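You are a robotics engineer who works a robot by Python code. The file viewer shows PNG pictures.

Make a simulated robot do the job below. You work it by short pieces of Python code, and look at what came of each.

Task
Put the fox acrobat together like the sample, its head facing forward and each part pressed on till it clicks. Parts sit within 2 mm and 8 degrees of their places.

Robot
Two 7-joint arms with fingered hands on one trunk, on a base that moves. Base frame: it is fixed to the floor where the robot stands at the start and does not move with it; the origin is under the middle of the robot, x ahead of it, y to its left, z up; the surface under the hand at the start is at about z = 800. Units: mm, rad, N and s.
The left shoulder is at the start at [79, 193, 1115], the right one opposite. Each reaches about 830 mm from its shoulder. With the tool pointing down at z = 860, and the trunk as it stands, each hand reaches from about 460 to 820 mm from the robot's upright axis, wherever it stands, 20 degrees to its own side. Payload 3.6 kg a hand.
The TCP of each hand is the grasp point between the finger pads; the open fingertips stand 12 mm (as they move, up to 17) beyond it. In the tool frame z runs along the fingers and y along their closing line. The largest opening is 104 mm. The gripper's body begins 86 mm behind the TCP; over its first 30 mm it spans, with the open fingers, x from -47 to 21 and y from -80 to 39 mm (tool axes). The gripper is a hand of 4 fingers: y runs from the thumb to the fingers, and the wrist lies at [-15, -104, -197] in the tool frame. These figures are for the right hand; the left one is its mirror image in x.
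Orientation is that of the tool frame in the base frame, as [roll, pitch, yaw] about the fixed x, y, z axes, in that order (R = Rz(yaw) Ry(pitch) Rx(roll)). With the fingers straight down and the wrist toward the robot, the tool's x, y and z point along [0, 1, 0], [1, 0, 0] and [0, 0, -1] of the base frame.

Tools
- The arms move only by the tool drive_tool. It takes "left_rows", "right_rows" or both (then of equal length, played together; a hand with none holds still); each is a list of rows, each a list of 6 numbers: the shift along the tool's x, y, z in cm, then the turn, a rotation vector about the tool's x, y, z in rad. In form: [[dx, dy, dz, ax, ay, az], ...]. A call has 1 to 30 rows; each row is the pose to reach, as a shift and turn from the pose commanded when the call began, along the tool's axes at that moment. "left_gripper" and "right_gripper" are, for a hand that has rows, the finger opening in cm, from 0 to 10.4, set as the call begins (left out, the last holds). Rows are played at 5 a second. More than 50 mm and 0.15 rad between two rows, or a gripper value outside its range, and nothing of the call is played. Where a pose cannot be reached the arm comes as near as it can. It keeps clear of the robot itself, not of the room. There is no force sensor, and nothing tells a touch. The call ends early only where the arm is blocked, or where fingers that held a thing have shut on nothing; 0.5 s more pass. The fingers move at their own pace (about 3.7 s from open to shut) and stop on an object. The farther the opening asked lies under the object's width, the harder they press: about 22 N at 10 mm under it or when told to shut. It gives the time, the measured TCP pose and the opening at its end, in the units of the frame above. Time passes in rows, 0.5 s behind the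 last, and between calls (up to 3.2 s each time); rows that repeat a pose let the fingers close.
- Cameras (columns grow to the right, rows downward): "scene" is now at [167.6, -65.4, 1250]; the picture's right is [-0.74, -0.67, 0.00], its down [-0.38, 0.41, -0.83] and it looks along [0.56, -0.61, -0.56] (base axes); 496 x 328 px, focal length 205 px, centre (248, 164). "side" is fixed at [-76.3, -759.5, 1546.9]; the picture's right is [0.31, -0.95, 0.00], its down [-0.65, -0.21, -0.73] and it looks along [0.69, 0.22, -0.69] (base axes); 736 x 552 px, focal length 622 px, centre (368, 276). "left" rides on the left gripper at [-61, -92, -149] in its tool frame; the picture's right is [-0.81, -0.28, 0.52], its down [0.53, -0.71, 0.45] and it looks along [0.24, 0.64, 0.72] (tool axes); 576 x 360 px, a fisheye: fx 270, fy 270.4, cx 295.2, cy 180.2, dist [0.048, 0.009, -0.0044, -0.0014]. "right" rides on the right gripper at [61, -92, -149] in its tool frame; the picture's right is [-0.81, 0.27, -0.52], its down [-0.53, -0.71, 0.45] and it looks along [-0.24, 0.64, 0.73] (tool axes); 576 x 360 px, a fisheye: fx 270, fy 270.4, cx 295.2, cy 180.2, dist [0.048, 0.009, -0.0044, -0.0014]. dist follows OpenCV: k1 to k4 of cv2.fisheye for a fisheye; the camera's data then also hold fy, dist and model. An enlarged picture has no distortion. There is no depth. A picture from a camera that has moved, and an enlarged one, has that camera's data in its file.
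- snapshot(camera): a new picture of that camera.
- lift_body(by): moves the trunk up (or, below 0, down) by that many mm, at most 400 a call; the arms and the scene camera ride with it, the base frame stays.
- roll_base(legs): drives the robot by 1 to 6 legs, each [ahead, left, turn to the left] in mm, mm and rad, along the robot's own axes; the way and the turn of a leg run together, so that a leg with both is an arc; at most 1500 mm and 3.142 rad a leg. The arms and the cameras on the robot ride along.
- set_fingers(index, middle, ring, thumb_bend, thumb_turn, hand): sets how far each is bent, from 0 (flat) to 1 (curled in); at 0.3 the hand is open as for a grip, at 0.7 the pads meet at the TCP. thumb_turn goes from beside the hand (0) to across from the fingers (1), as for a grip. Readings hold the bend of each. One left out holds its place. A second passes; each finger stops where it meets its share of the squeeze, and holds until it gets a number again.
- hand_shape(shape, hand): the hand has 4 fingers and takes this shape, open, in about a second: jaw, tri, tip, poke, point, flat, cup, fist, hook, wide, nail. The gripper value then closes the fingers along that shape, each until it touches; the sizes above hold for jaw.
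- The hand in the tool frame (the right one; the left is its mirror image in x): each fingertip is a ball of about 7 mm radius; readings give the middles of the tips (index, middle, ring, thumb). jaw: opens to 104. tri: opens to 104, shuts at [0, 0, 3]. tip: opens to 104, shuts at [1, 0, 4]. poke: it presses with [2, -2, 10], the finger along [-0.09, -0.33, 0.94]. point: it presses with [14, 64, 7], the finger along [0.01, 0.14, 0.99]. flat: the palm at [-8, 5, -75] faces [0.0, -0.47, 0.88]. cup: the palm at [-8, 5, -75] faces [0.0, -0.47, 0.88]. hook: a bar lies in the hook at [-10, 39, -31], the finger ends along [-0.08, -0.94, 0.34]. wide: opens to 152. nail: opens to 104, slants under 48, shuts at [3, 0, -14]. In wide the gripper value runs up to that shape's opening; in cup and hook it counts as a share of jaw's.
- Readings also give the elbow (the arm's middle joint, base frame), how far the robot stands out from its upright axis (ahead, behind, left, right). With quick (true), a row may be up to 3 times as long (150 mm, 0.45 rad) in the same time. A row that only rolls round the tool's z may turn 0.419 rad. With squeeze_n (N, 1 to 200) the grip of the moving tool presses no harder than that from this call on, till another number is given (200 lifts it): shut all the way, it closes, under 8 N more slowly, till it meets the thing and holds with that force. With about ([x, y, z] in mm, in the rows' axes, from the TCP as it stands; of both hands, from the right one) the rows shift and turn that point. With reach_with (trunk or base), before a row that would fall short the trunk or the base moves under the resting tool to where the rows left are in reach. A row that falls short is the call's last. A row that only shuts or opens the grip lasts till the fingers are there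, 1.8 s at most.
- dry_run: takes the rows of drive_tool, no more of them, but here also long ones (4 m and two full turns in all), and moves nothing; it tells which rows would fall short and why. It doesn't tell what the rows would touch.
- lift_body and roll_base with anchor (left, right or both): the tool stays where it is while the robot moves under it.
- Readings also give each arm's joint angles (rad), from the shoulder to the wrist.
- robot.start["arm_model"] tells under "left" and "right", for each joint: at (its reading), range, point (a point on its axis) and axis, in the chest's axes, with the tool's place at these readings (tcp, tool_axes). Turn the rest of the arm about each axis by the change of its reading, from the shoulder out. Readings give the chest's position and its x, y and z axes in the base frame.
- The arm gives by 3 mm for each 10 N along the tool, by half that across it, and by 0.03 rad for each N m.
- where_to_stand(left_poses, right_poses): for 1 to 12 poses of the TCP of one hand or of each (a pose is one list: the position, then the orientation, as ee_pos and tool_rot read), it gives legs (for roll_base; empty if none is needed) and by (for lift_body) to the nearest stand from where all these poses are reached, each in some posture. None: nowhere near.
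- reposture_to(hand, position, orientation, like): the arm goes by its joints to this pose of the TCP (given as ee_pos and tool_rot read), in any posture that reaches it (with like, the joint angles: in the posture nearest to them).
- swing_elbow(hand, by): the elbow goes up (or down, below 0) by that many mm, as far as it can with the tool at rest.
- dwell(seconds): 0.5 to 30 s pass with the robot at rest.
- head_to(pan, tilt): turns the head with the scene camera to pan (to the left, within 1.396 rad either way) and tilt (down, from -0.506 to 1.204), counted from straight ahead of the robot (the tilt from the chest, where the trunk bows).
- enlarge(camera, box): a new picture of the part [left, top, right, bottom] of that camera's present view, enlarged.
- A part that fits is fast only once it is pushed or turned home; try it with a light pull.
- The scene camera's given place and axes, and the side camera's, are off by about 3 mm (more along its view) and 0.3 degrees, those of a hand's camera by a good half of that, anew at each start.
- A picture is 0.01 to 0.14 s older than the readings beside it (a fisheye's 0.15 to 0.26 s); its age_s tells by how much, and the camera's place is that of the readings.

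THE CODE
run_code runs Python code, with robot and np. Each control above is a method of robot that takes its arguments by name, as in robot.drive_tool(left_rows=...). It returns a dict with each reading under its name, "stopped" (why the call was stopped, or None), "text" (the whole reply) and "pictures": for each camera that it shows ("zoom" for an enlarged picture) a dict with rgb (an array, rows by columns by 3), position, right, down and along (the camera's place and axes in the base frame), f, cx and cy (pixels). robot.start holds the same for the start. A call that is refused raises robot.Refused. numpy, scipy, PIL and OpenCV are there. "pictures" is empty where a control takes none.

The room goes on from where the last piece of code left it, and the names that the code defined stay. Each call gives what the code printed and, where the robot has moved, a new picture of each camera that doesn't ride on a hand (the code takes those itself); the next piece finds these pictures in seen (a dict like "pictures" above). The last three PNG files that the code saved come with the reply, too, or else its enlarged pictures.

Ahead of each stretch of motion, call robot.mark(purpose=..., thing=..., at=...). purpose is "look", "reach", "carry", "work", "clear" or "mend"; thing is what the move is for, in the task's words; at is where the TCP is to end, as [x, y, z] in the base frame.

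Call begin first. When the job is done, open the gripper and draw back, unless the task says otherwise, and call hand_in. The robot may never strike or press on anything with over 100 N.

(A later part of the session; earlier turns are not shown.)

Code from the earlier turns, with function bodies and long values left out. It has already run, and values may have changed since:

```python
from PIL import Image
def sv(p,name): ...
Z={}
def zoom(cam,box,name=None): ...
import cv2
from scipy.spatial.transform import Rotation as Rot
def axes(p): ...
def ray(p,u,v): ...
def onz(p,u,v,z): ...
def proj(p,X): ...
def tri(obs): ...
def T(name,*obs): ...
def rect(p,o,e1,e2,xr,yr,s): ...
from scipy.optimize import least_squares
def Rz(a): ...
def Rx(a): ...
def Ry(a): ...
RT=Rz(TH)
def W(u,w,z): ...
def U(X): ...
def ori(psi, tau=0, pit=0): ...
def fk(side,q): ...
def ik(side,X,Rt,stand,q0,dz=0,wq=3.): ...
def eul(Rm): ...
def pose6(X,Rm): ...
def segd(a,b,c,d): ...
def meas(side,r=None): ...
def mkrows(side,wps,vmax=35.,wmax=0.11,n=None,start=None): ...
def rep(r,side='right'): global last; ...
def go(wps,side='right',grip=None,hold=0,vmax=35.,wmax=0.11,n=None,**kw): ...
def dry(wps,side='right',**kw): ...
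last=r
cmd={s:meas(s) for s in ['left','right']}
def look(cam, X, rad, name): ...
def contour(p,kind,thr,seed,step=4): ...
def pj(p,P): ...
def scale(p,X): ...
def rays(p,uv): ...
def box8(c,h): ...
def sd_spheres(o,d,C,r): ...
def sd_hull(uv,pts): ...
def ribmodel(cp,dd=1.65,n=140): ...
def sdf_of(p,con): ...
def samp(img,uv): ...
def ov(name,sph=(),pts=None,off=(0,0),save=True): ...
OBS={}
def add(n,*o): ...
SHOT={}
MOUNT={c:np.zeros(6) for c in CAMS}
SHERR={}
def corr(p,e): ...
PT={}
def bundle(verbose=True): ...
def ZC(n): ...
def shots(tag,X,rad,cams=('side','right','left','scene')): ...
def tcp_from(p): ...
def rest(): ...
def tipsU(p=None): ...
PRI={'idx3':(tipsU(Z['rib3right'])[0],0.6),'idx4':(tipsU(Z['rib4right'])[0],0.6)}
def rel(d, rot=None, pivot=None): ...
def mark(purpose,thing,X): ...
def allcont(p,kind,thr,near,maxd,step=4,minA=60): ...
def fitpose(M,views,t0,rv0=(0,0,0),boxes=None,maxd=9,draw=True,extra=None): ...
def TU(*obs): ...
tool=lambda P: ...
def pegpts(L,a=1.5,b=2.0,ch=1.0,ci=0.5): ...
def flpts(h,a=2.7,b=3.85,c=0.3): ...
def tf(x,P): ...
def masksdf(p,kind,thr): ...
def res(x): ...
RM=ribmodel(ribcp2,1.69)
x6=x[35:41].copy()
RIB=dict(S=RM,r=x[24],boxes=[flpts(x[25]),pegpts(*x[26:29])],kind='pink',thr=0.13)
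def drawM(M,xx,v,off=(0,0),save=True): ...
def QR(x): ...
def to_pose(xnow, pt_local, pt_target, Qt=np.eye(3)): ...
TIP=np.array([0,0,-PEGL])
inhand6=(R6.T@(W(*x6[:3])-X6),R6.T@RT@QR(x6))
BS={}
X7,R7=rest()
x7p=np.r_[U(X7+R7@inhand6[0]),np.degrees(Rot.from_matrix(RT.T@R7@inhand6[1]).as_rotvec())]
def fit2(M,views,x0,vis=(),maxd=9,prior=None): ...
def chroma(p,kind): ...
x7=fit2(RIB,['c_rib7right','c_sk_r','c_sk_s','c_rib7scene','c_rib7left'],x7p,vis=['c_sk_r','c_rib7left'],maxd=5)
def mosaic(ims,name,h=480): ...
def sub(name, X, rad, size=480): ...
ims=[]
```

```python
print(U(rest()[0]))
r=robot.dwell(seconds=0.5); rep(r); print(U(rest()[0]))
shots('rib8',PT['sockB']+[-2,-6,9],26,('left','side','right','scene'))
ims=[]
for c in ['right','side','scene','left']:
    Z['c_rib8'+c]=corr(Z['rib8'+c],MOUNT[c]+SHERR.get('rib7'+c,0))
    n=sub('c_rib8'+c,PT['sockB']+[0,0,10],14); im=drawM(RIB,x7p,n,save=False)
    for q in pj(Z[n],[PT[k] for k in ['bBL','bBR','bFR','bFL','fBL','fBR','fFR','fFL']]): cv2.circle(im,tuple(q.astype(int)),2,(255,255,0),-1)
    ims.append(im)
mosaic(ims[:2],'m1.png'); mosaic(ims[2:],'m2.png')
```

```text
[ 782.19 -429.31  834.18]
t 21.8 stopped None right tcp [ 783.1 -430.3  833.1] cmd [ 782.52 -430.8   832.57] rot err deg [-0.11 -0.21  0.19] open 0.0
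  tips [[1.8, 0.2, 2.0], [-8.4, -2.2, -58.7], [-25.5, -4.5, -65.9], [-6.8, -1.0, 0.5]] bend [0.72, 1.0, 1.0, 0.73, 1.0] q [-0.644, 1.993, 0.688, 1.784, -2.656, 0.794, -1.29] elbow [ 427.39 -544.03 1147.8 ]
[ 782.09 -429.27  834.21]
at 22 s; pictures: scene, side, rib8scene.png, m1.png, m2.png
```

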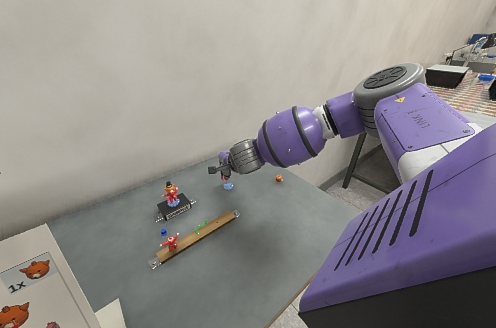

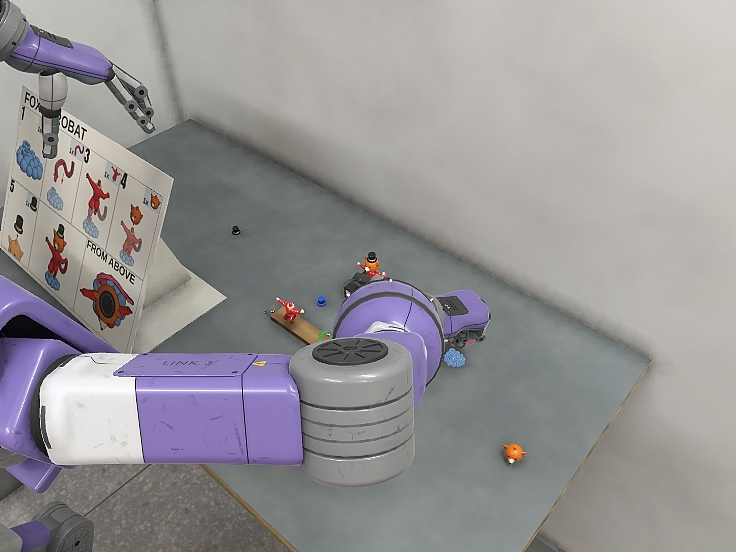

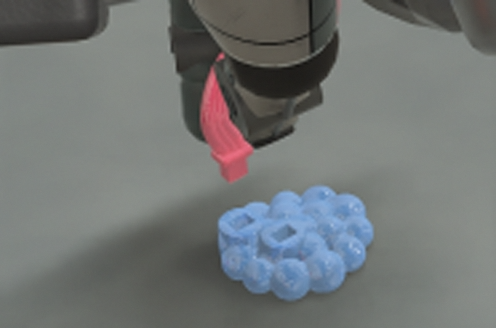

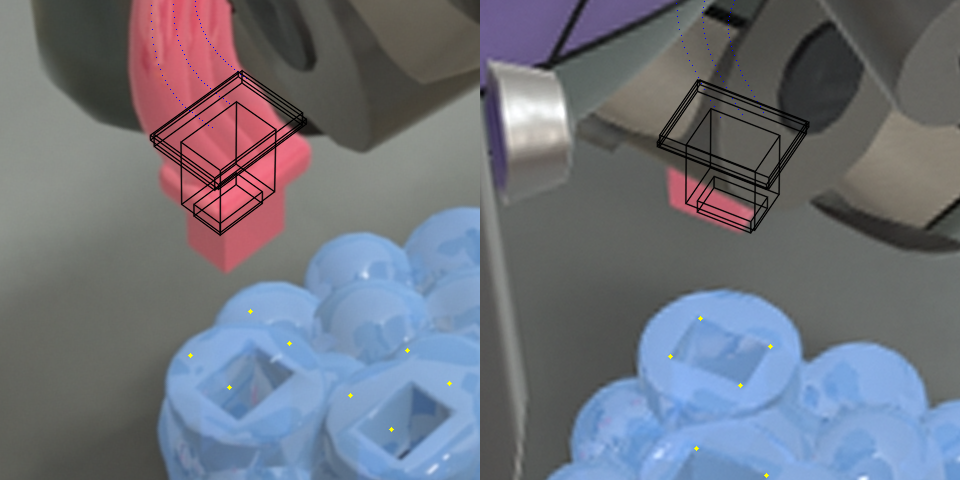

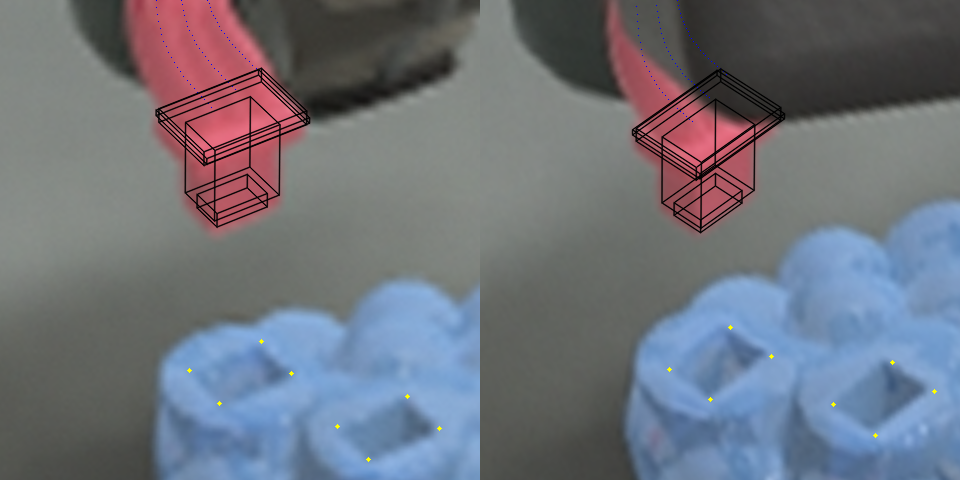

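```python
# drop the shots taken while the arm still swung from the camera fit
moving={'rib3right','rib4right','rib5right','rib6right','rib6bright','sk_r'}
for n in list(OBS):
    OBS[n]=[o for o in OBS[n] if o[0] not in moving]
def back(vn,src,u,v):
    o,d=ray(Z[vn],u,v); return (src,*proj(Z[vn[2:]],o+300*d))
for n,q in [('bBL',(253,343)),('bBR',(293,374)),('bFR',(235,420)),('bFL',(196,387)),('fBL',(414,381)),('fBR',(455,414)),('fFR',(398,461)),('fFL',(357,426)),('sockB',(244.2,381)),('sockF',(406,420.5))]:
    add(n,back('v_c_rib8right','rib8right',*q))
# left/right naming of the corners as seen in that upright view
for a in 'bf':
    o={k:OBS[a+k].pop() for k in ['BL','BR','FR','FL']}
    OBS[a+'BR'].append(o['BL']); OBS[a+'FR'].append(o['BR']); OBS[a+'FL'].append(o['FR']); OBS[a+'BL'].append(o['FL'])
for n in list(OBS):
    if len({SHOT[o[0]][0] for o in OBS[n]})<2 and n not in PRI: del OBS[n]
del OBS['idx3'],OBS['idx4']
X8,R8=meas('right'); tp8=U(np.array(last['right_fingertips'])@R8.T+X8)
PRI={}
bundle()
for v in list(SHOT): Z['c_'+v]=ZC(v)
for n in ['sockB','sockF','bBL','bBR','bFR','bFL','fBL','fBR','fFR','fFL','neck','hpeg']: print(n,PT[n])
ov('c_rib8right',[(tp8[0],6.7),(tp8[3],8)])
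def tfb(b,P): return np.asarray(P,float)@Rz(np.radians(b[3])).T+b[:3]
ring=['A','B','C','D','E','F','G','H','I','J']
B0=np.array([BS[k] for k in ring]+[[2.5,1.5,-6,3.6]])
ang=np.linspace(0,2*np.pi,24,endpoint=False)
def boss(a=4.2,b=4.8): return np.vstack([np.c_[a*np.cos(ang),b*np.sin(ang),z+0*ang] for z in (0,-5)])
VB=['c_base','c_rib8right','c_rib8scene','c_rib8left','c_base_s2']; bp=np.r_[PT['sockB'],0]
CB={v:allcont(Z[v],'blue',0.06,pj(Z[v],tfb(bp,B0[:,:3])),10*scale(Z[v],bp[:3]),step=3) for v in VB}
def sdbase(p,uv,bp,Bm,ab):
    o,d=rays(p,uv); return np.minimum(sd_spheres(o,d,tfb(bp,Bm[:,:3]),Bm[:,3]),sd_hull(uv,pj(p,tfb(bp,boss(*ab))))/scale(p,bp[:3]))
def f(x): return np.r_[np.concatenate([sdbase(Z[v],CB[v],bp,x[:44].reshape(-1,4),x[44:46]) for v in VB]),0.3*(x[:44]-B0.ravel())]
s=least_squares(f,np.r_[B0.ravel(),4.2,4.8],loss='soft_l1',f_scale=0.15); BM=s.x[:44].reshape(-1,4); AB=s.x[44:]; print(BM,AB,np.std(s.fun))
for v in VB: e=sdbase(Z[v],CB[v],bp,BM,AB); print(v,len(e),e.mean().round(2),e.std().round(2))
```

```text
cost 28.016671570158678 290 {'side': array([-2.08,  0.01,  1.37,  2.26, -1.79, -1.33]), 'scene': array([-0.07, -1.26, -0.63,  1.58, -0.55, -0.93]), 'left': array([ 0.22, -0.16,  0.23,  0.29,  0.5 ,  0.25]), 'right': array([ 0.31, -0.2 ,  1.42,  0.11, -0.49, -0.57])}
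sockB [ 770.62 -425.42  812.39]
sockF [ 761.84 -430.09  812.51]
bBL [ 772.41 -423.12  812.23]
bBR [ 772.37 -427.81  812.43]
bFR [ 768.85 -427.77  812.48]
bFL [ 768.92 -423.01  812.24]
fBL [ 763.59 -427.8   812.4 ]
fBR [ 763.47 -432.48  812.69]
fFR [ 760.06 -432.46  812.57]
fFL [ 760.1  -427.67  812.36]
neck [ 653.4  -198.08  856.63]
hpeg [ 679.26 -588.03  827.32]
[[ -4.05   3.11  -6.19   4.13]
 [-10.3    2.66  -6.17   3.79]
 [-15.3   -1.52  -6.17   4.43]
 [-17.7   -8.25  -6.16   4.48]
 [-16.27 -15.32  -6.24   3.8 ]
 [-11.95 -20.65  -6.2    3.69]
 [ -5.68 -22.42  -6.24   4.39]
 [  0.31 -20.    -6.28   4.24]
 [  4.07 -14.16  -6.3    3.64]
 [  4.51  -6.83  -6.34   4.12]
 [  2.05  -1.9   -8.83   5.37]] [4.72 4.85] 0.24459049374473496
c_base 254 0.02 0.07
c_rib8right 254 -0.02 0.08
c_rib8scene 137 0.04 0.25
c_rib8left 118 0.11 0.56
c_base_s2 107 -0.03 0.12
at 22 s; pictures: ov_c_rib8right.png
```

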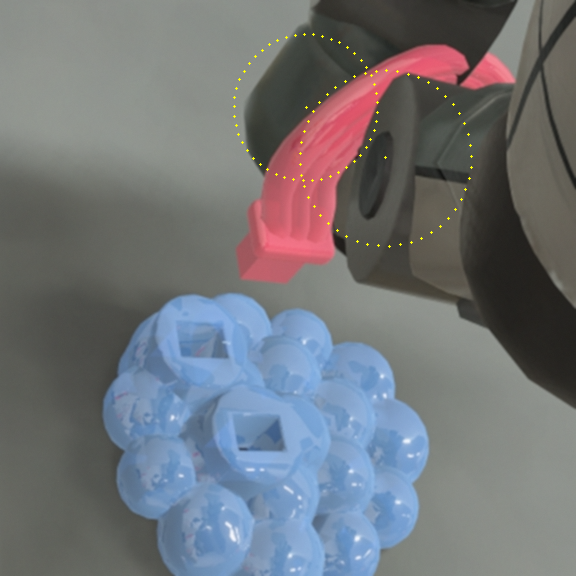

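```python
CT=np.array([61.,-92,-149])
print(U(rest()[0]),U(meas('right')[0]))
X3,R3=tcp_from(Z['rib3right']); X4,R4=tcp_from(Z['rib4right']); it=np.array([-0.5,14.1,4.5])
Z['rib3fix']=Z['rib3right']; SHOT['rib3fix']=('right','fix'); Z['rib8fix']=Z['rib8right']; SHOT['rib8fix']=('right','fix')
OBS['i3s']=[('rib3side',411,170)]; OBS['i4s']=[('rib4side',401,209)]; OBS['i3r']=[('rib3fix',426,185)]; OBS['i8r']=[('rib8fix',316,113)]
X8p,R8p=tcp_from(Z['rib8right'])
PRI={'i3s':((U(X3)+[660.84,-322.4,855])/2+U(R3@it),0.8),'i4s':((U(X4)+[661.3,-316.47,824.4])/2+U(R4@it),0.8),'i3r':(U(X3+R3@it),0.5),'i8r':(U(X8p+R8p@np.array([1.8,.2,2])),0.6)}
bundle()
for v in list(SHOT): Z['c_'+v]=ZC(v)
for n in ['sockB','sockF','neck','hpeg','slot']: print(n,PT[n])
for n in PRI: print(n,PT[n]-PRI[n][0])
bp=np.r_[PT['sockB'],0]
def reg(name,bp,quiet=False):
    # shift a picture's camera so that the base outline matches; stores r_<name>
    p=dict(Z['c_'+name]); sc=scale(p,bp[:3]); c=allcont(p,'blue',0.06,pj(p,tfb(bp,BM[:,:3])),8*sc,step=2); x=np.zeros(2)
    for cs in (1,.4,.2):
        s=least_squares(lambda x:sdbase(p,c+x*sc,bp,BM,AB),x,loss='cauchy',f_scale=cs); x=s.x
    p['cx']-=x[0]*sc; p['cy']-=x[1]*sc; Z['r_'+name]=p
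    if not quiet: print(name,'shift',x,len(c),'median',np.median(np.abs(s.fun)).round(2))
    return 'r_'+name
vs=[reg('rib8'+c,bp) for c in ['right','side','scene','left']]
x8=fit2(RIB,vs,np.r_[bp[:3]+[0.5,0,17.3],0,0,1.5],vis=['r_rib8right'],maxd=5)
print('tip-socket',tf(x8,TIP)-bp[:3])
SKC=np.array([[1.75,2.35,0],[1.75,-2.35,0],[-1.75,-2.35,0],[-1.75,2.35,0]]); SKF=np.array([-8.79,-4.68,0])
def show(vs,M,xx,bp,cen,rad=14):
    ims=[]
    for v in vs:
        n=sub(v,cen,rad); im=drawM(M,xx,n,save=False) if M else Z[n]['rgb'].copy()
        if M:
            for q in pj(Z[n],tfb(bp,np.vstack([SKC,SKC+SKF]))): cv2.circle(im,tuple(q.astype(int)),2,(255,255,0),-1)
        ims.append(im)
    mosaic(ims[:2],'m1.png')
    if len(ims)>2: mosaic(ims[2:],'m2.png')
show(vs,RIB,x8,bp,bp[:3]+[0,-3,11],17)
```

```text
[ 782.33 -429.78  834.13] [ 783.1 -430.3  833.1]
cost 34.25301862611528 310 {'side': array([-1.32, -0.04,  1.4 ,  2.93, -0.64, -1.07]), 'scene': array([-1.25, -1.47,  0.22,  2.04, -0.55, -0.18]), 'left': array([-0.39, -0.46,  1.06,  0.59, -0.55, -0.13]), 'right': array([-0.54, -1.2 ,  3.44,  0.2 ,  1.46, -0.62])}
sockB [ 773.34 -425.87  811.28]
sockF [ 764.53 -430.55  811.4 ]
neck [ 656.02 -197.94  855.55]
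hpeg [ 681.61 -588.74  826.15]
slot [ 655.89 -320.5   812.24]
i3s [-0.55  0.9   0.13]
i4s [-1.01 -0.36 -0.82]
i3r [-0.18 -0.45  0.2 ]
i8r [ 0.65 -0.12  0.58]
rib8right shift [-0.02 -0.09] 381 median 0.04
rib8side shift [-0.03  0.09] 313 median 0.05
rib8scene shift [-0.28 -0.19] 205 median 0.06
rib8left shift [0.64 0.32] 176 median 0.12
pose [ 773.84 -425.52  829.48   -0.57   -0.18    1.25] rms 0.212
tip-socket [ 0.52  0.28 11.99]
at 22 s; pictures: m1.png, m2.png
```

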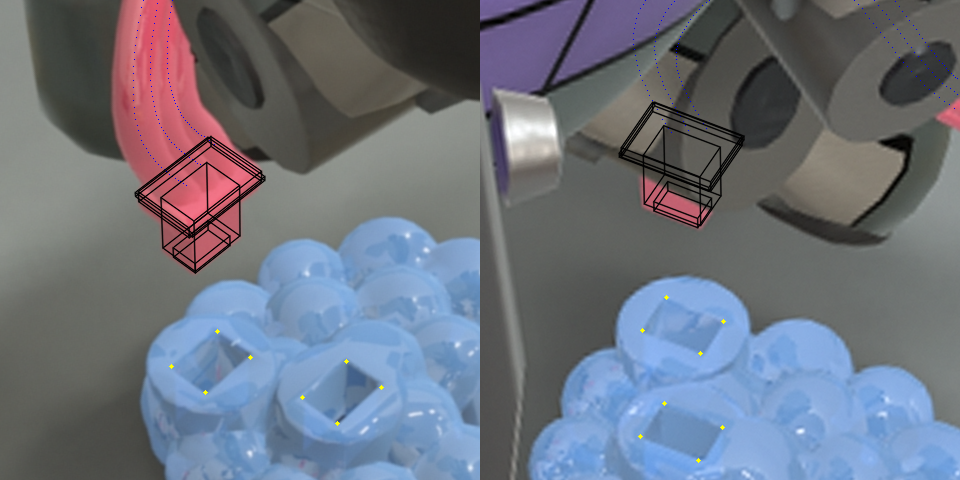

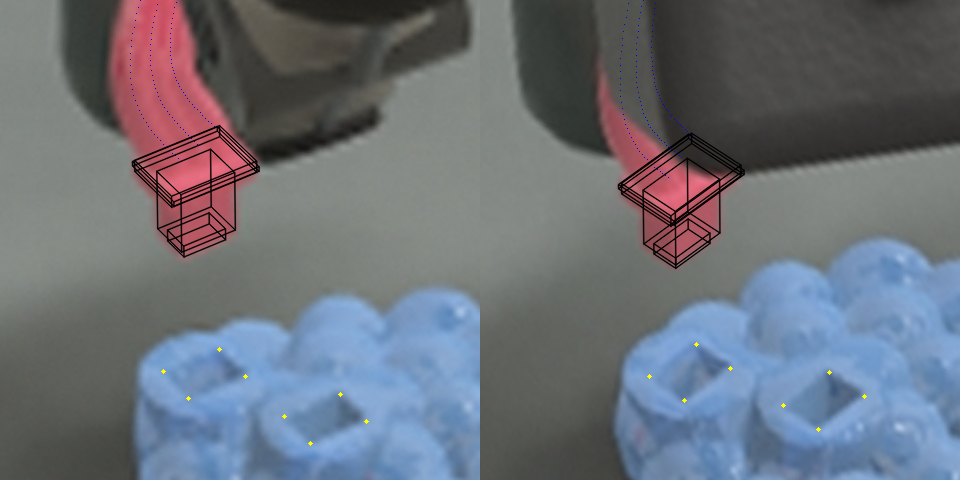

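```python
loc=lambda P,x:(np.asarray(P)-x[:3])@QR(x)
for nm,a,b in [('nail right',(430,241),(381,118)),('nail left',(280,203),(255,160))]:
    P=TU(('v_r_rib8side',*a),('v_r_rib8scene',*b)); print(nm,loc(P,x8),'in peg_s',pj(Z['c_peg_s'],tf(x6,loc(P,x8)))-pj(Z['c_peg_s'],x6[:3])+[360,331])
print('tips',loc(tp8,x8))
for n,a,b,rp in [('a',(398,254),(285,369),33),('b',(415,295),(338,414),36),('c',(381,318),(334,473),37),('dome',(350,277),(279,437),51)]:
    X=TU(('c_base',*a),('r_rib8right',*b)); print(n,X-bp[:3],rp/scale(Z['r_rib8right'],X))
show(vs,None,x8,bp,bp[:3]+[0,-8,10],20)
```

```text
[ 776.4  -442.37  826.01] [0.33 0.33]
nail right [  2.18 -16.86  -3.65] in peg_s [548.78 324.24]
[ 774.82 -431.37  826.92] [0.52 0.52]
nail left [ 0.85 -5.84 -2.62] in peg_s [429.24 342.55]
tips [[ 10.52  -3.42   1.84]
 [-10.89 -12.23  58.92]
 [-21.17 -27.13  63.57]
 [  5.85 -10.89   2.12]]
[ 772.91 -436.36  808.01] [0.19 0.19]
a [ -0.42 -10.5   -3.27] 3.1916713076151084
[ 768.88 -441.65  807.88] [0.11 0.11]
b [ -4.46 -15.78  -3.41] 3.4778337972145312
[ 763.24 -440.39  807.5 ] [0.04 0.04]
c [-10.1  -14.53  -3.78] 3.4953902822885907
[ 765.57 -434.18  808.59] [0.19 0.19]
dome [-7.77 -8.31 -2.69] 4.768375291784242
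at 22 s; pictures: m1.png, m2.png
```

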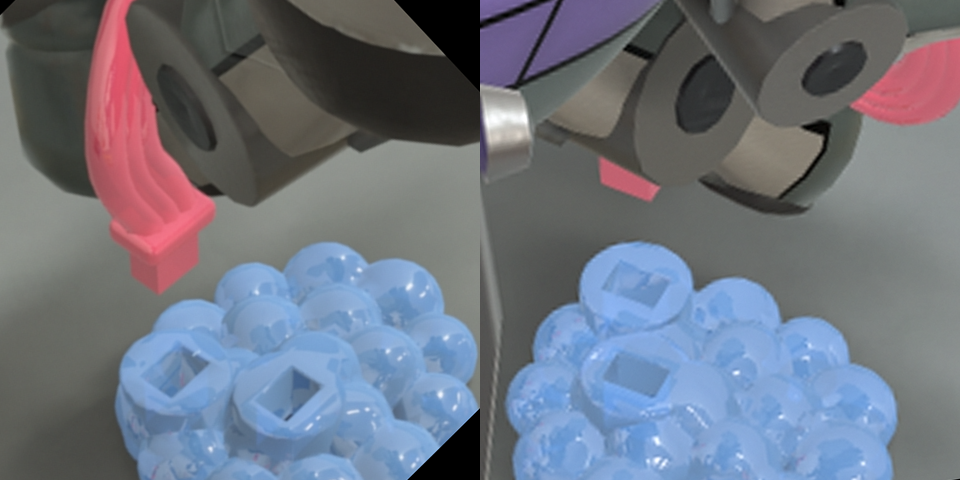

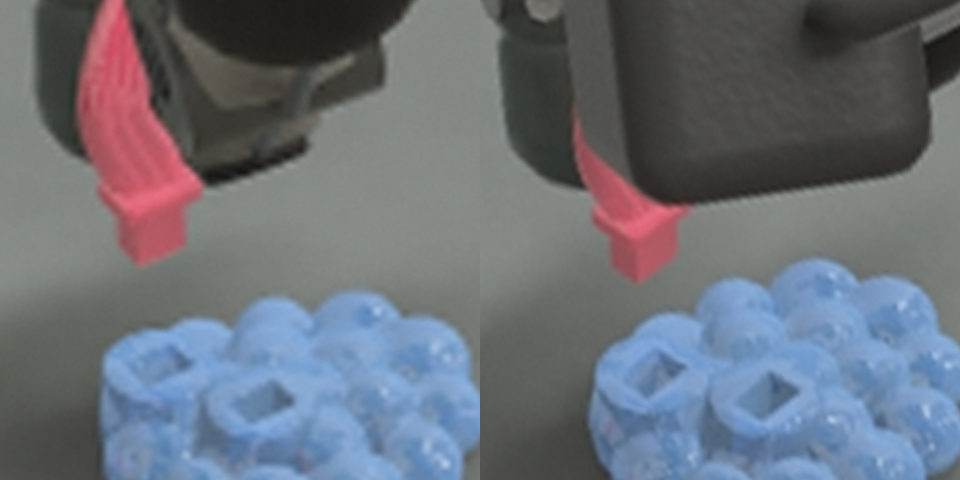

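```python
Ql=Rot.from_rotvec(np.radians([-5,0,1.0])).as_matrix()
t_=to_pose(x8,TIP,bp[:3]+[0,0.1,1.6],Ql); mark('carry','pink ribbon',t_[0]-[0,0,6])
r=go([t_],vmax=4,hold=2)
def measure(tag,M,xguess,cen,rad=26,vis=(),maxd=5,cams=('right','side','scene','left'),srad=17):
    global bp
    shots(tag,cen,rad,cams)
    p=Z['c_'+tag+'side']; sc=scale(p,bp[:3]); c=allcont(p,'blue',0.06,pj(p,tfb(bp,BM[:,:3])),9*sc,step=2)
    if len(c)>60:
        y=np.zeros(3)
        for cs in (1.5,.5,.2): s=least_squares(lambda y:sdbase(p,c+np.array([-.03,.09])*sc,bp+[y[0],y[1],0,y[2]],BM,AB),y,loss='cauchy',f_scale=cs); y=s.x
        print('base moved',y,'median',np.median(np.abs(s.fun)).round(2),len(c)); bp=bp+[y[0],y[1],0,y[2]]
    vs=[reg(tag+c,bp) for c in cams]
    xx=fit2(M,vs,xguess,vis=['r_'+tag+c for c in vis],maxd=maxd) if M else None
    show(vs,M,xx,bp,cen,srad); return xx,vs
x9,vs=measure('rib9',RIB,np.r_[bp[:3]+[0,0.6,7.8],-5,0,1],bp[:3]+[-2,-5,5],vis=['right'])
print('tip-socket',tf(x9,TIP)-bp[:3])
```

```text
t 23.1 stopped None right tcp [ 783.28 -428.93  822.3 ] cmd [ 782.01 -430.16  822.46] rot err deg [ 0.03 -0.16  0.16] open 0.0
  tips [[1.8, 0.2, 2.0], [-8.4, -2.2, -58.7], [-25.5, -4.5, -65.9], [-6.8, -1.0, 0.5]] bend [0.72, 1.0, 1.0, 0.73, 1.0] q [-0.679, 2.042, 0.681, 1.782, -2.702, 0.864, -1.255] elbow [ 438.15 -531.64 1147.6 ]
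base moved [-0.09 -0.03  0.08] median 0.08 432
rib9right shift [1.27 1.52] 496 median 0.06
rib9side shift [-0.03  0.09] 428 median 0.08
rib9scene shift [-0.24 -0.2 ] 212 median 0.09
rib9left shift [0.38 0.32] 149 median 0.16
pose [ 773.42 -424.74  818.96   -4.97   -0.11    2.2 ] rms 0.221
tip-socket [0.19 0.61 1.49]
at 23 s; pictures: scene, side, rib9left.png, m1.png, m2.png
```

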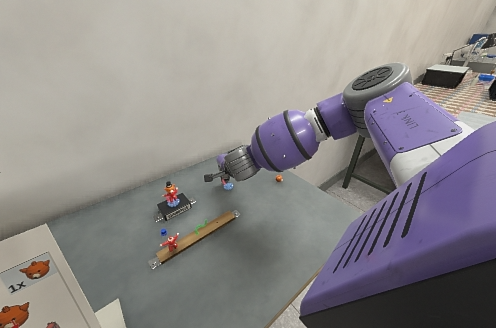

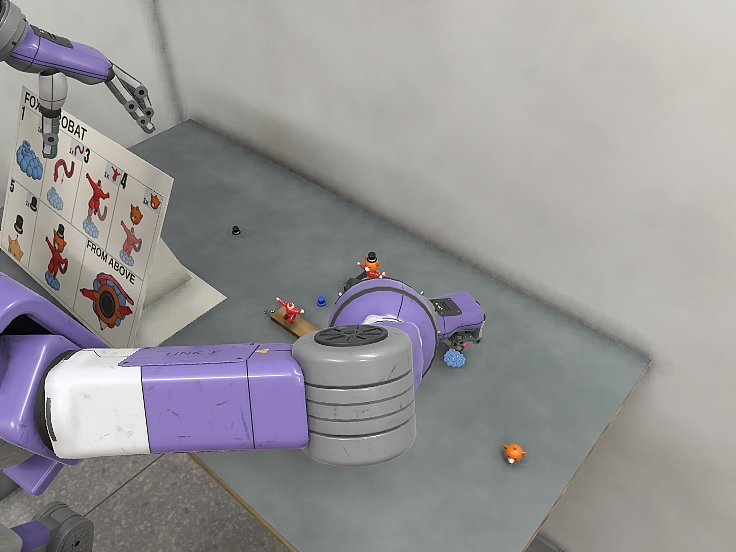

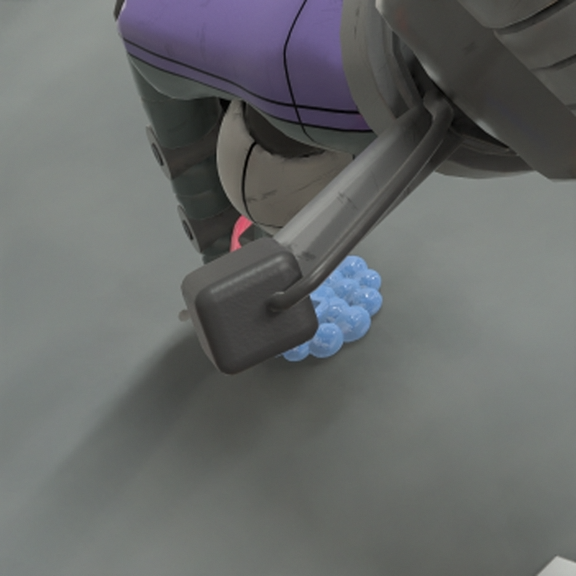

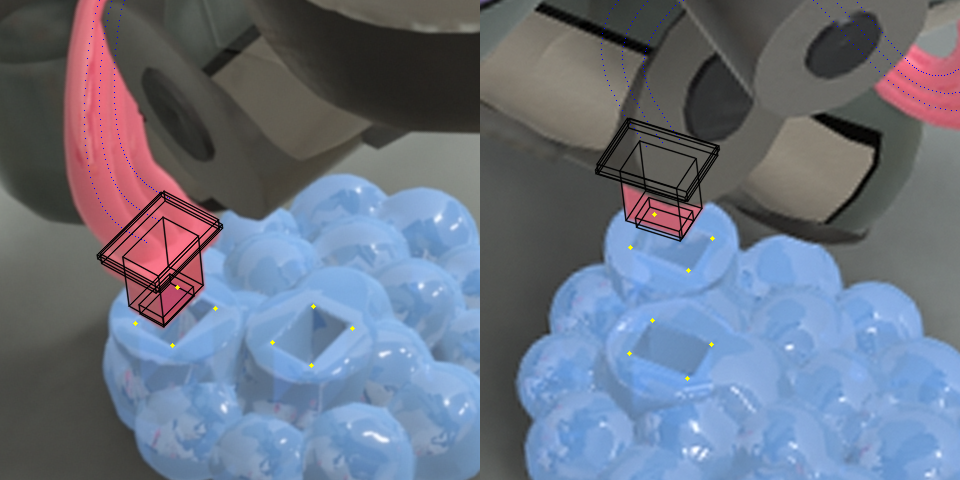

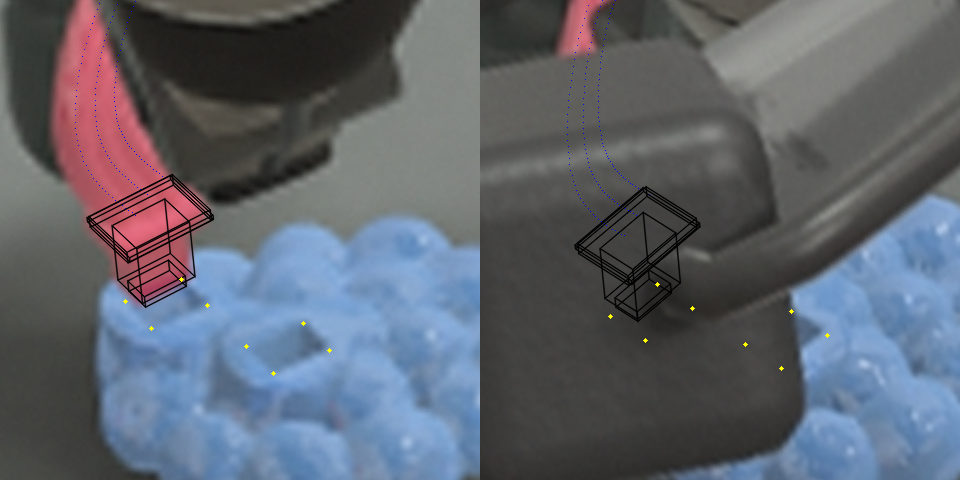

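```python
w_=[rel([-0.2,-0.55,-0.9]),rel([-0.2,-0.8,-6.0])]; mark('work','pink ribbon into the cloud base',w_[-1][0])
r=go(w_,vmax=1.8,hold=2)
x10,vs=measure('rib10',RIB,x9+[-.2,-.8,-6,0,0,0],bp[:3]+[-2,-5,4],cams=('right','side','scene'))
print('tip-socket',tf(x10,TIP)-bp[:3])
```

```text
t 24.8 stopped None right tcp [ 782.66 -429.51  817.7 ] cmd [ 781.81 -430.96  816.46] rot err deg [ 0.03 -0.16  0.1 ] open 0.0
  tips [[1.8, 0.2, 2.0], [-8.4, -2.2, -58.7], [-25.5, -4.5, -65.9], [-6.8, -0.1, 0.1]] bend [0.72, 1.0, 1.0, 0.73, 1.0] q [-0.696, 2.046, 0.681, 1.775, -2.717, 0.859, -1.239] elbow [ 441.08 -533.46 1143.8 ]
base moved [-0.66  0.33 -4.33] median 0.08 416
rib10right shift [ 1.46 -0.01] 476 median 0.07
rib10side shift [-0.03  0.09] 416 median 0.08
rib10scene shift [-0.14 -0.14] 216 median 0.11
pose [ 772.9  -425.77  813.84   -2.86    1.2     1.65] rms 0.205
tip-socket [ 0.18 -0.52 -3.64]
at 25 s; pictures: scene, side, rib10scene.png, m1.png, m2.png
```

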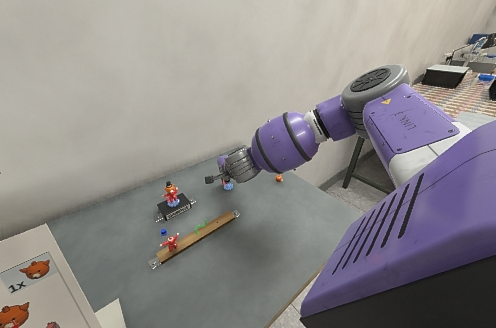

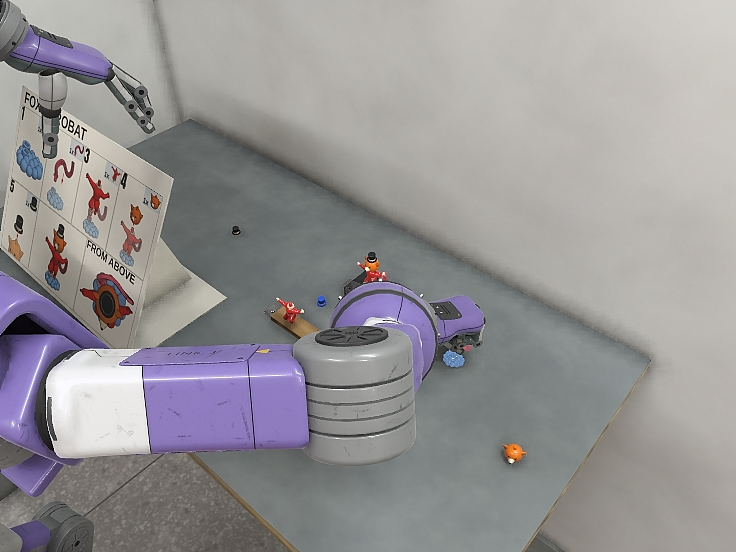

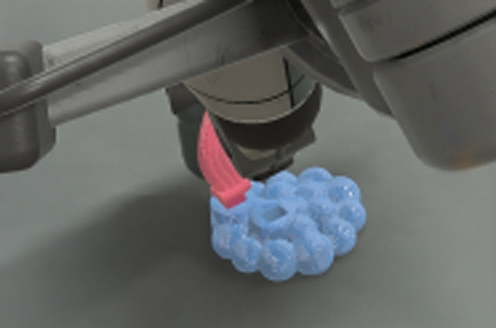

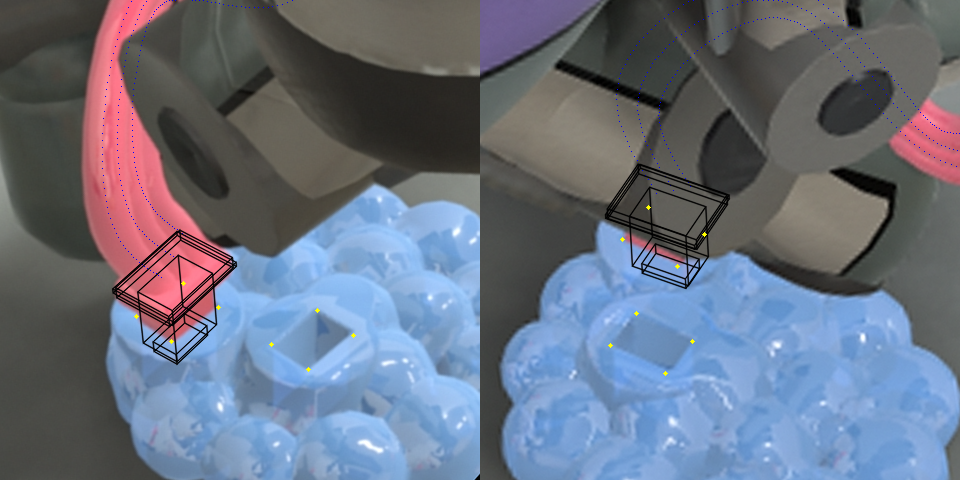

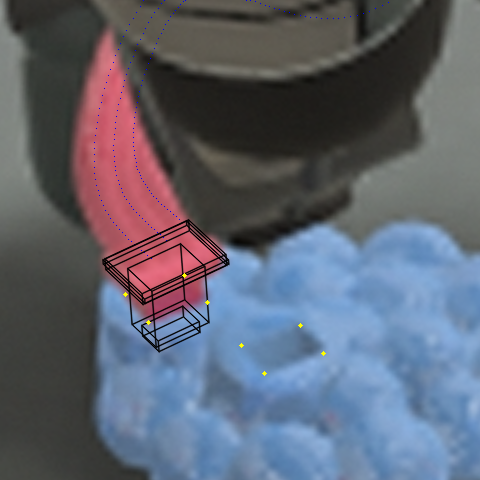

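```python
mark('mend','let go of the pink ribbon to grip it anew',cmd['right'][0])
r=robot.set_fingers(index=0.58,hand='right'); rep(r)
x11,vs=measure('rib11',RIB,x10,bp[:3]+[0,-5,8],cams=('right','side','scene'),maxd=10,rad=30,srad=26)
print('tip-socket',tf(x11,TIP)-bp[:3],bp)
```

```text
t 26.1 stopped None right tcp [ 782.62 -429.42  817.2 ] cmd [ 781.81 -430.96  816.46] rot err deg [ 0.03 -0.16  0.1 ] open 0.4
  tips [[5.9, 18.6, 3.1], [-7.9, -2.6, -58.1], [-25.5, -4.5, -65.9], [-0.4, 6.0, -1.4]] bend [0.61, 1.0, 1.0, 0.76, 1.0] q [-0.696, 2.046, 0.681, 1.773, -2.717, 0.859, -1.237] elbow [ 441.08 -533.46 1143.8 ]
base moved [ 6.43  2.34 -4.61] median 0.07 359
rib11right shift [1.38 0.17] 405 median 0.06
rib11side shift [-0.03  0.1 ] 427 median 0.08
rib11scene shift [-0.16 -0.14] 209 median 0.1
pose [ 776.15 -416.81  823.75   15.7    17.54  -11.62] rms 0.262
tip-socket [-4.54  8.25  6.77] [ 779.02 -423.23  811.28   -8.85]
at 26 s; pictures: scene, side, rib11scene.png, m1.png, m2.png
```

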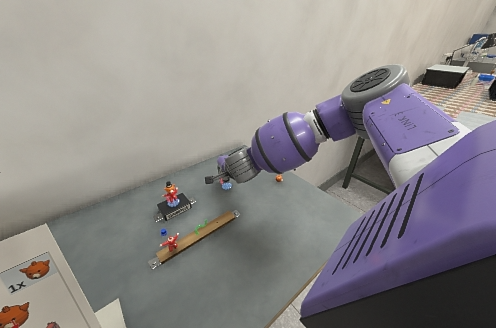

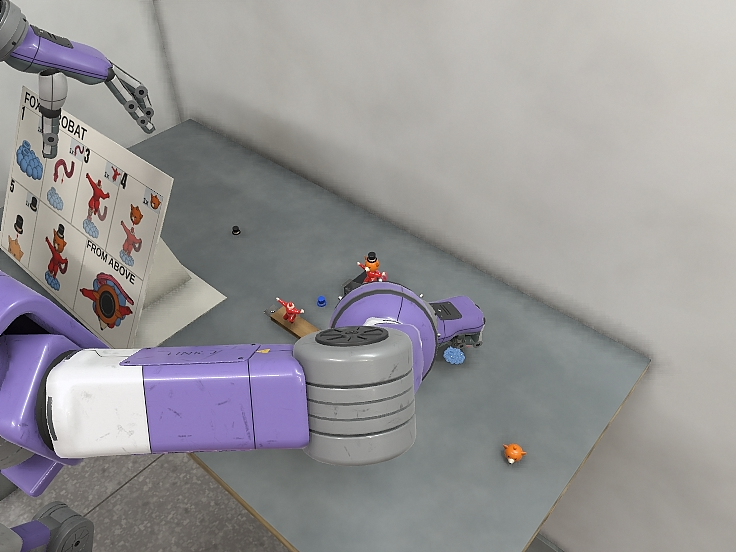

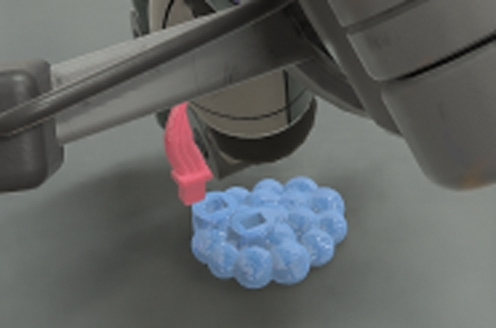

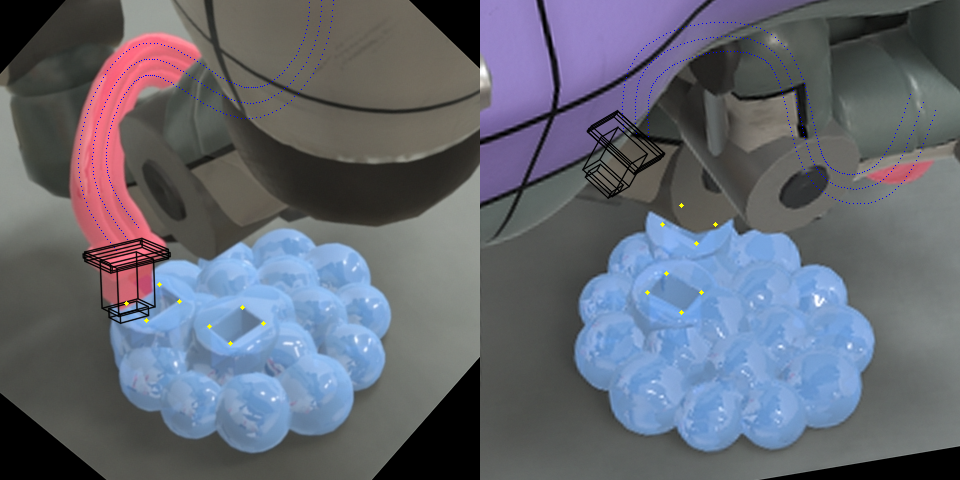

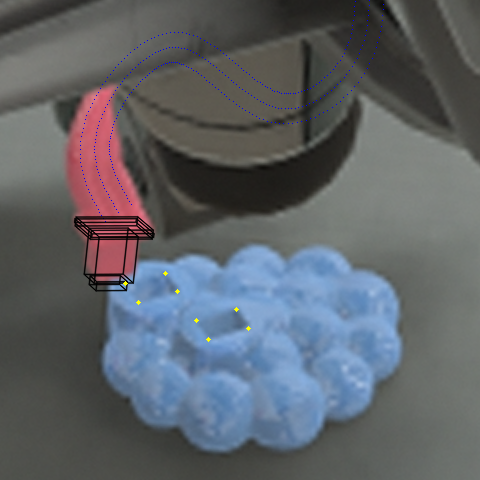

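```python
shots('rib12',bp[:3]+[2,-5,12],30,('left','right','side','scene'))
vs=[reg('rib12'+c,bp) for c in ['right','side','scene','left']]
best=[]
for g in [np.r_[bp[:3]+[1,3.5,7],5,15,0],np.r_[bp[:3]+[-2,6,10],10,15,5],np.r_[bp[:3]+[3,2,5],0,10,5]]:
    xx=fit2(RIB,vs,g,vis=['r_rib12right','r_rib12scene'],maxd=12); best.append(xx); print(tf(xx,TIP)-bp[:3])
x12=best[0]
show(vs,RIB,x12,bp,bp[:3]+[2,-5,12],26)
sv(Z['rib12right'],'a.png')
```

```text
rib12right shift [1.36 0.12] 335 median 0.06
rib12side shift [-0.04  0.18] 292 median 0.09
rib12scene shift [-0.16 -0.14] 209 median 0.11
rib12left shift [0.63 0.25] 78 median 0.13
pose [ 778.01 -418.23  822.65   11.22    6.55   -6.57] rms 0.381
[-1.64  6.24  5.32]
pose [ 778.02 -418.23  822.65   11.25    6.59   -6.62] rms 0.377
[-1.64  6.24  5.32]
pose [ 778.   -418.23  822.66   11.23    6.57   -6.53] rms 0.383
[-1.66  6.25  5.33]
at 26 s; pictures: m1.png, m2.png, a.png
```

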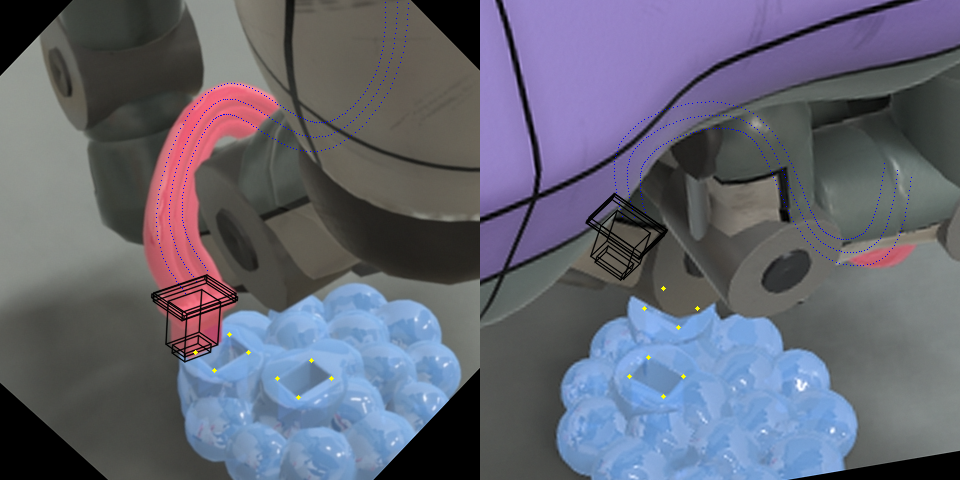

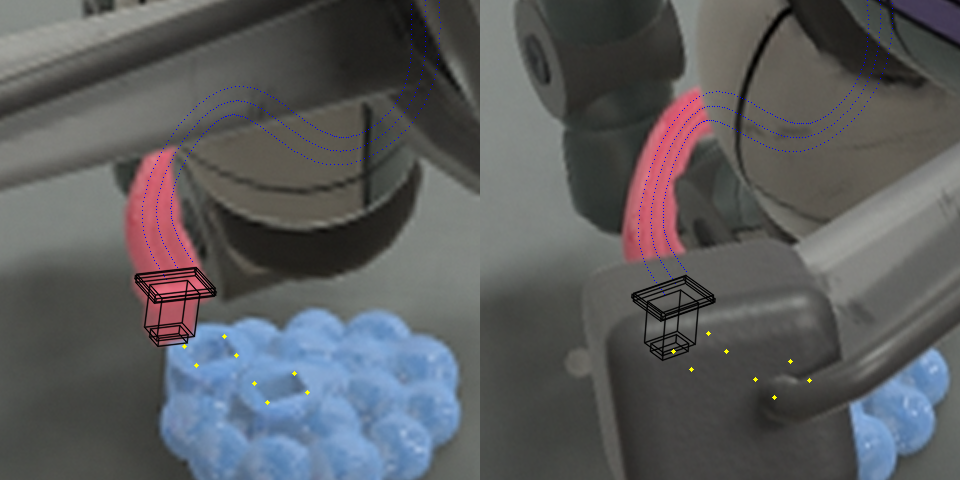

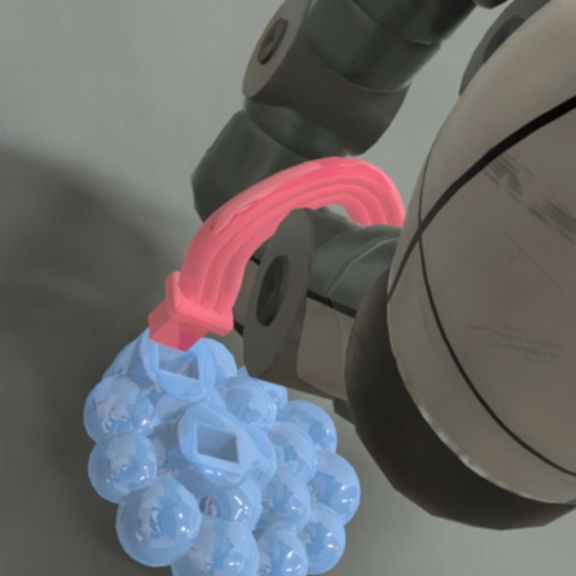

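```python
def fit3(M,views,x0,vis=(),maxd=5,pts=(),prior=None,offs=0.0,ret=False):
    # outline fit; vis: views where all of flange and peg are visible; pts: (view, local point, u, v)
    x=np.r_[np.array(x0,float),np.zeros(2*len(views))]; t0=x[:3].copy()
    C={v:allcont(Z[v],M['kind'],M['thr'],pj(Z[v],tf(x,np.vstack([M['S']]+M['boxes']))),maxd*scale(Z[v],t0),step=3,minA=3*scale(Z[v],t0)**2) for v in views}
    D={v:masksdf(Z[v],M['kind'],M['thr']) for v in vis}
    def f(x,cs,det=False):
        out=[]
        for i,v in enumerate(views):
            if len(C[v])==0: continue
            p=Z[v]; sc=scale(p,t0); off=x[6+2*i:8+2*i]*sc*offs; uv=C[v]+off; o,d=rays(p,uv); sd=sd_spheres(o,d,tf(x,M['S']),M['r'])
            for b in M['boxes']: sd=np.minimum(sd,sd_hull(uv,pj(p,tf(x,b)))/sc)
            out.append(np.where(sd>0,3*cs*np.tanh(sd/cs/3),-cs*np.sqrt(1-np.exp(-(sd/cs)**2))))
            if det: print('  ',v,len(sd),'median',np.median(np.abs(sd)).round(2),'outside',(sd>.4).sum())
            if v in vis: out.append(2*np.maximum(0,samp(D[v],pj(p,tf(x,np.vstack(M['boxes'])))-off)/sc-0.15))
        for v,P,u_,v_ in pts: out.append(3*(pj(Z[v],tf(x,P))-[u_,v_])/scale(Z[v],t0))
        if prior is not None: out.append((x[:6]-x0)*prior)
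        return np.r_[np.concatenate(out),x[6:]]
    for cs in (1.0,0.5,0.3): s=least_squares(f,x,args=(cs,)); x=s.x
    f(x,.3,True); print('pose',x[:6],'offs',x[6:]*offs,'cost',round(s.cost,2)); return x[:6]
for g in [x12,x12+[2,-1.5,-2.2,0,0,0],x12+[3.5,-2.7,-4,-5,-3,5]]:
    xx=fit3(RIB,vs,g,vis=['r_rib12right'],maxd=7,offs=0.4)
    print(tf(xx,TIP)-bp[:3])
show(vs,RIB,xx,bp,bp[:3]+[2,-5,12],24); x12=xx
```

```text
r_rib12right 224 median 0.17 outside 9
   r_rib12side 45 median 0.19 outside 0
   r_rib12scene 74 median 0.22 outside 4
   r_rib12left 58 median 0.19 outside 4
pose [ 780.93 -420.81  818.99    4.07    0.84   -5.86] offs [-0.24 -0.36 -0.11  0.04  0.57 -0.09 -0.1   0.13] cost 11.35
[1.84 2.86 1.51]
   r_rib12right 224 median 0.17 outside 9
   r_rib12side 45 median 0.19 outside 0
   r_rib12scene 74 median 0.23 outside 5
   r_rib12left 58 median 0.19 outside 4
pose [ 780.93 -420.81  818.99    4.06    0.83   -5.84] offs [-0.24 -0.36 -0.11  0.04  0.57 -0.09 -0.1   0.13] cost 11.44
[1.84 2.86 1.51]
   r_rib12right 224 median 0.17 outside 9
   r_rib12side 45 median 0.19 outside 0
   r_rib12scene 74 median 0.23 outside 5
   r_rib12left 58 median 0.19 outside 4
pose [ 780.94 -420.83  818.97    4.01    0.8    -5.86] offs [-0.24 -0.36 -0.11  0.04  0.58 -0.1  -0.09  0.13] cost 11.51
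[1.85 2.84 1.49]
at 26 s; pictures: m1.png, m2.png
```

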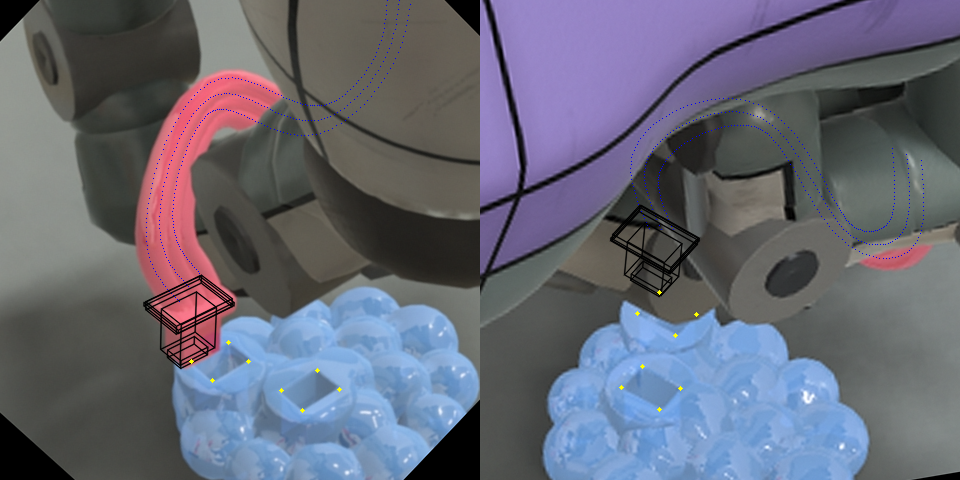

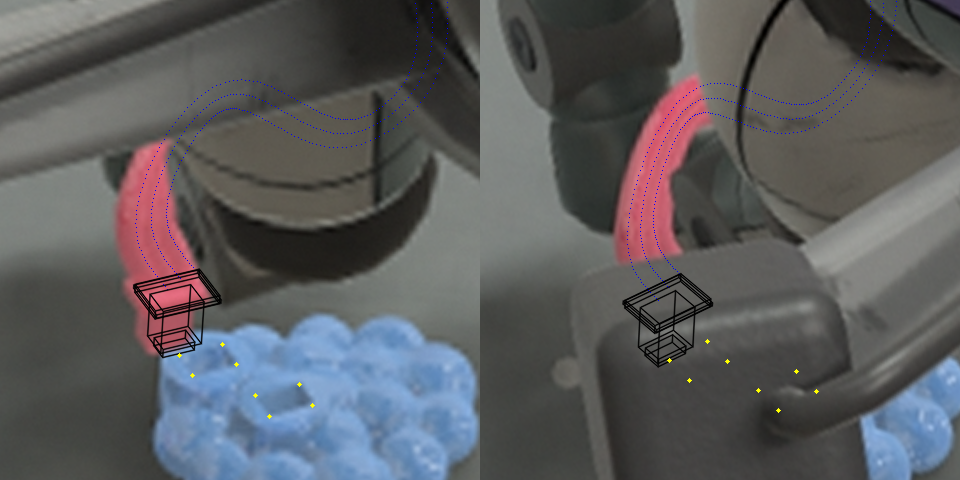

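```python
piv=tf(x12,TIP)
t_=rel([-1.6,-2.8,1.8],[-7,-1,0],piv); mark('mend','pink ribbon back over its socket',t_[0])
r=go([t_],n=6,hold=2)
def measure(tag,M,xguess,cen,rad=28,vis=(),maxd=6,cams=('right','side','scene','left'),srad=20,offs=0.15,prior=None,upd=True):
    global bp
    shots(tag,cen,rad,cams)
    p=Z['c_'+tag+'side']; sc=scale(p,bp[:3]); c=allcont(p,'blue',0.06,pj(p,tfb(bp,BM[:,:3])),9*sc,step=2)
    if len(c)>60 and upd:
        y=np.zeros(3)
        for cs in (1.5,.5,.2): s=least_squares(lambda y:sdbase(p,c+np.array([-.03,.09])*sc,bp+[y[0],y[1],0,y[2]],BM,AB),y,loss='cauchy',f_scale=cs); y=s.x
        print('base moved',y,'median',np.median(np.abs(s.fun)).round(2),len(c)); bp=bp+[y[0],y[1],0,y[2]]
    vs=[reg(tag+c,bp) for c in cams]
    xx=fit3(M,vs,xguess,vis=['r_'+tag+c for c in vis],maxd=maxd,offs=offs,prior=prior) if M else None
    show(vs,M,xx,bp,cen,srad); print('base',bp); return xx,vs
x13,vs=measure('rib13',RIB,x12+[-1.6,-2.1,1.8,-7,-1,0],bp[:3]+[0,-6,8],vis=['right'],maxd=8)
print('tip-socket',tf(x13,TIP)-bp[:3])
```

```text
t 27.9 stopped None right tcp [ 781.43 -431.76  818.8 ] cmd [ 780.14 -433.26  819.33] rot err deg [ 0.16 -0.23  0.28] open 3.9
  tips [[5.9, 23.7, 4.2], [-7.9, -2.6, -58.1], [-25.5, -4.5, -65.9], [0.7, 6.6, -1.8]] bend [0.57, 1.0, 1.0, 0.76, 1.0] q [-0.703, 2.086, 0.661, 1.805, -2.78, 0.977, -1.23] elbow [ 446.69 -520.4  1147.3 ]
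base moved [0.09 0.06 0.07] median 0.08 337
rib13right shift [1.03 0.3 ] 376 median 0.11
rib13side shift [-0.03  0.09] 337 median 0.08
rib13scene shift [-0.29 -0.29] 204 median 0.1
rib13left shift [ 0.42 -0.95] 115 median 0.89
   r_rib13right 246 median 0.11 outside 12
   r_rib13side 64 median 0.09 outside 0
   r_rib13scene 33 median 0.19 outside 0
   r_rib13left 67 median 0.48 outside 17
pose [ 781.28 -421.9   820.58   -0.28   -2.13   -6.32] offs [ 0.04 -0.04  0.01  0.    0.01  0.01  0.    0.06] cost 11.11
base [ 779.11 -423.16  811.28   -8.78]
tip-socket [2.4  1.23 3.09]
at 28 s; pictures: scene, side, rib13left.png, m1.png, m2.png
```

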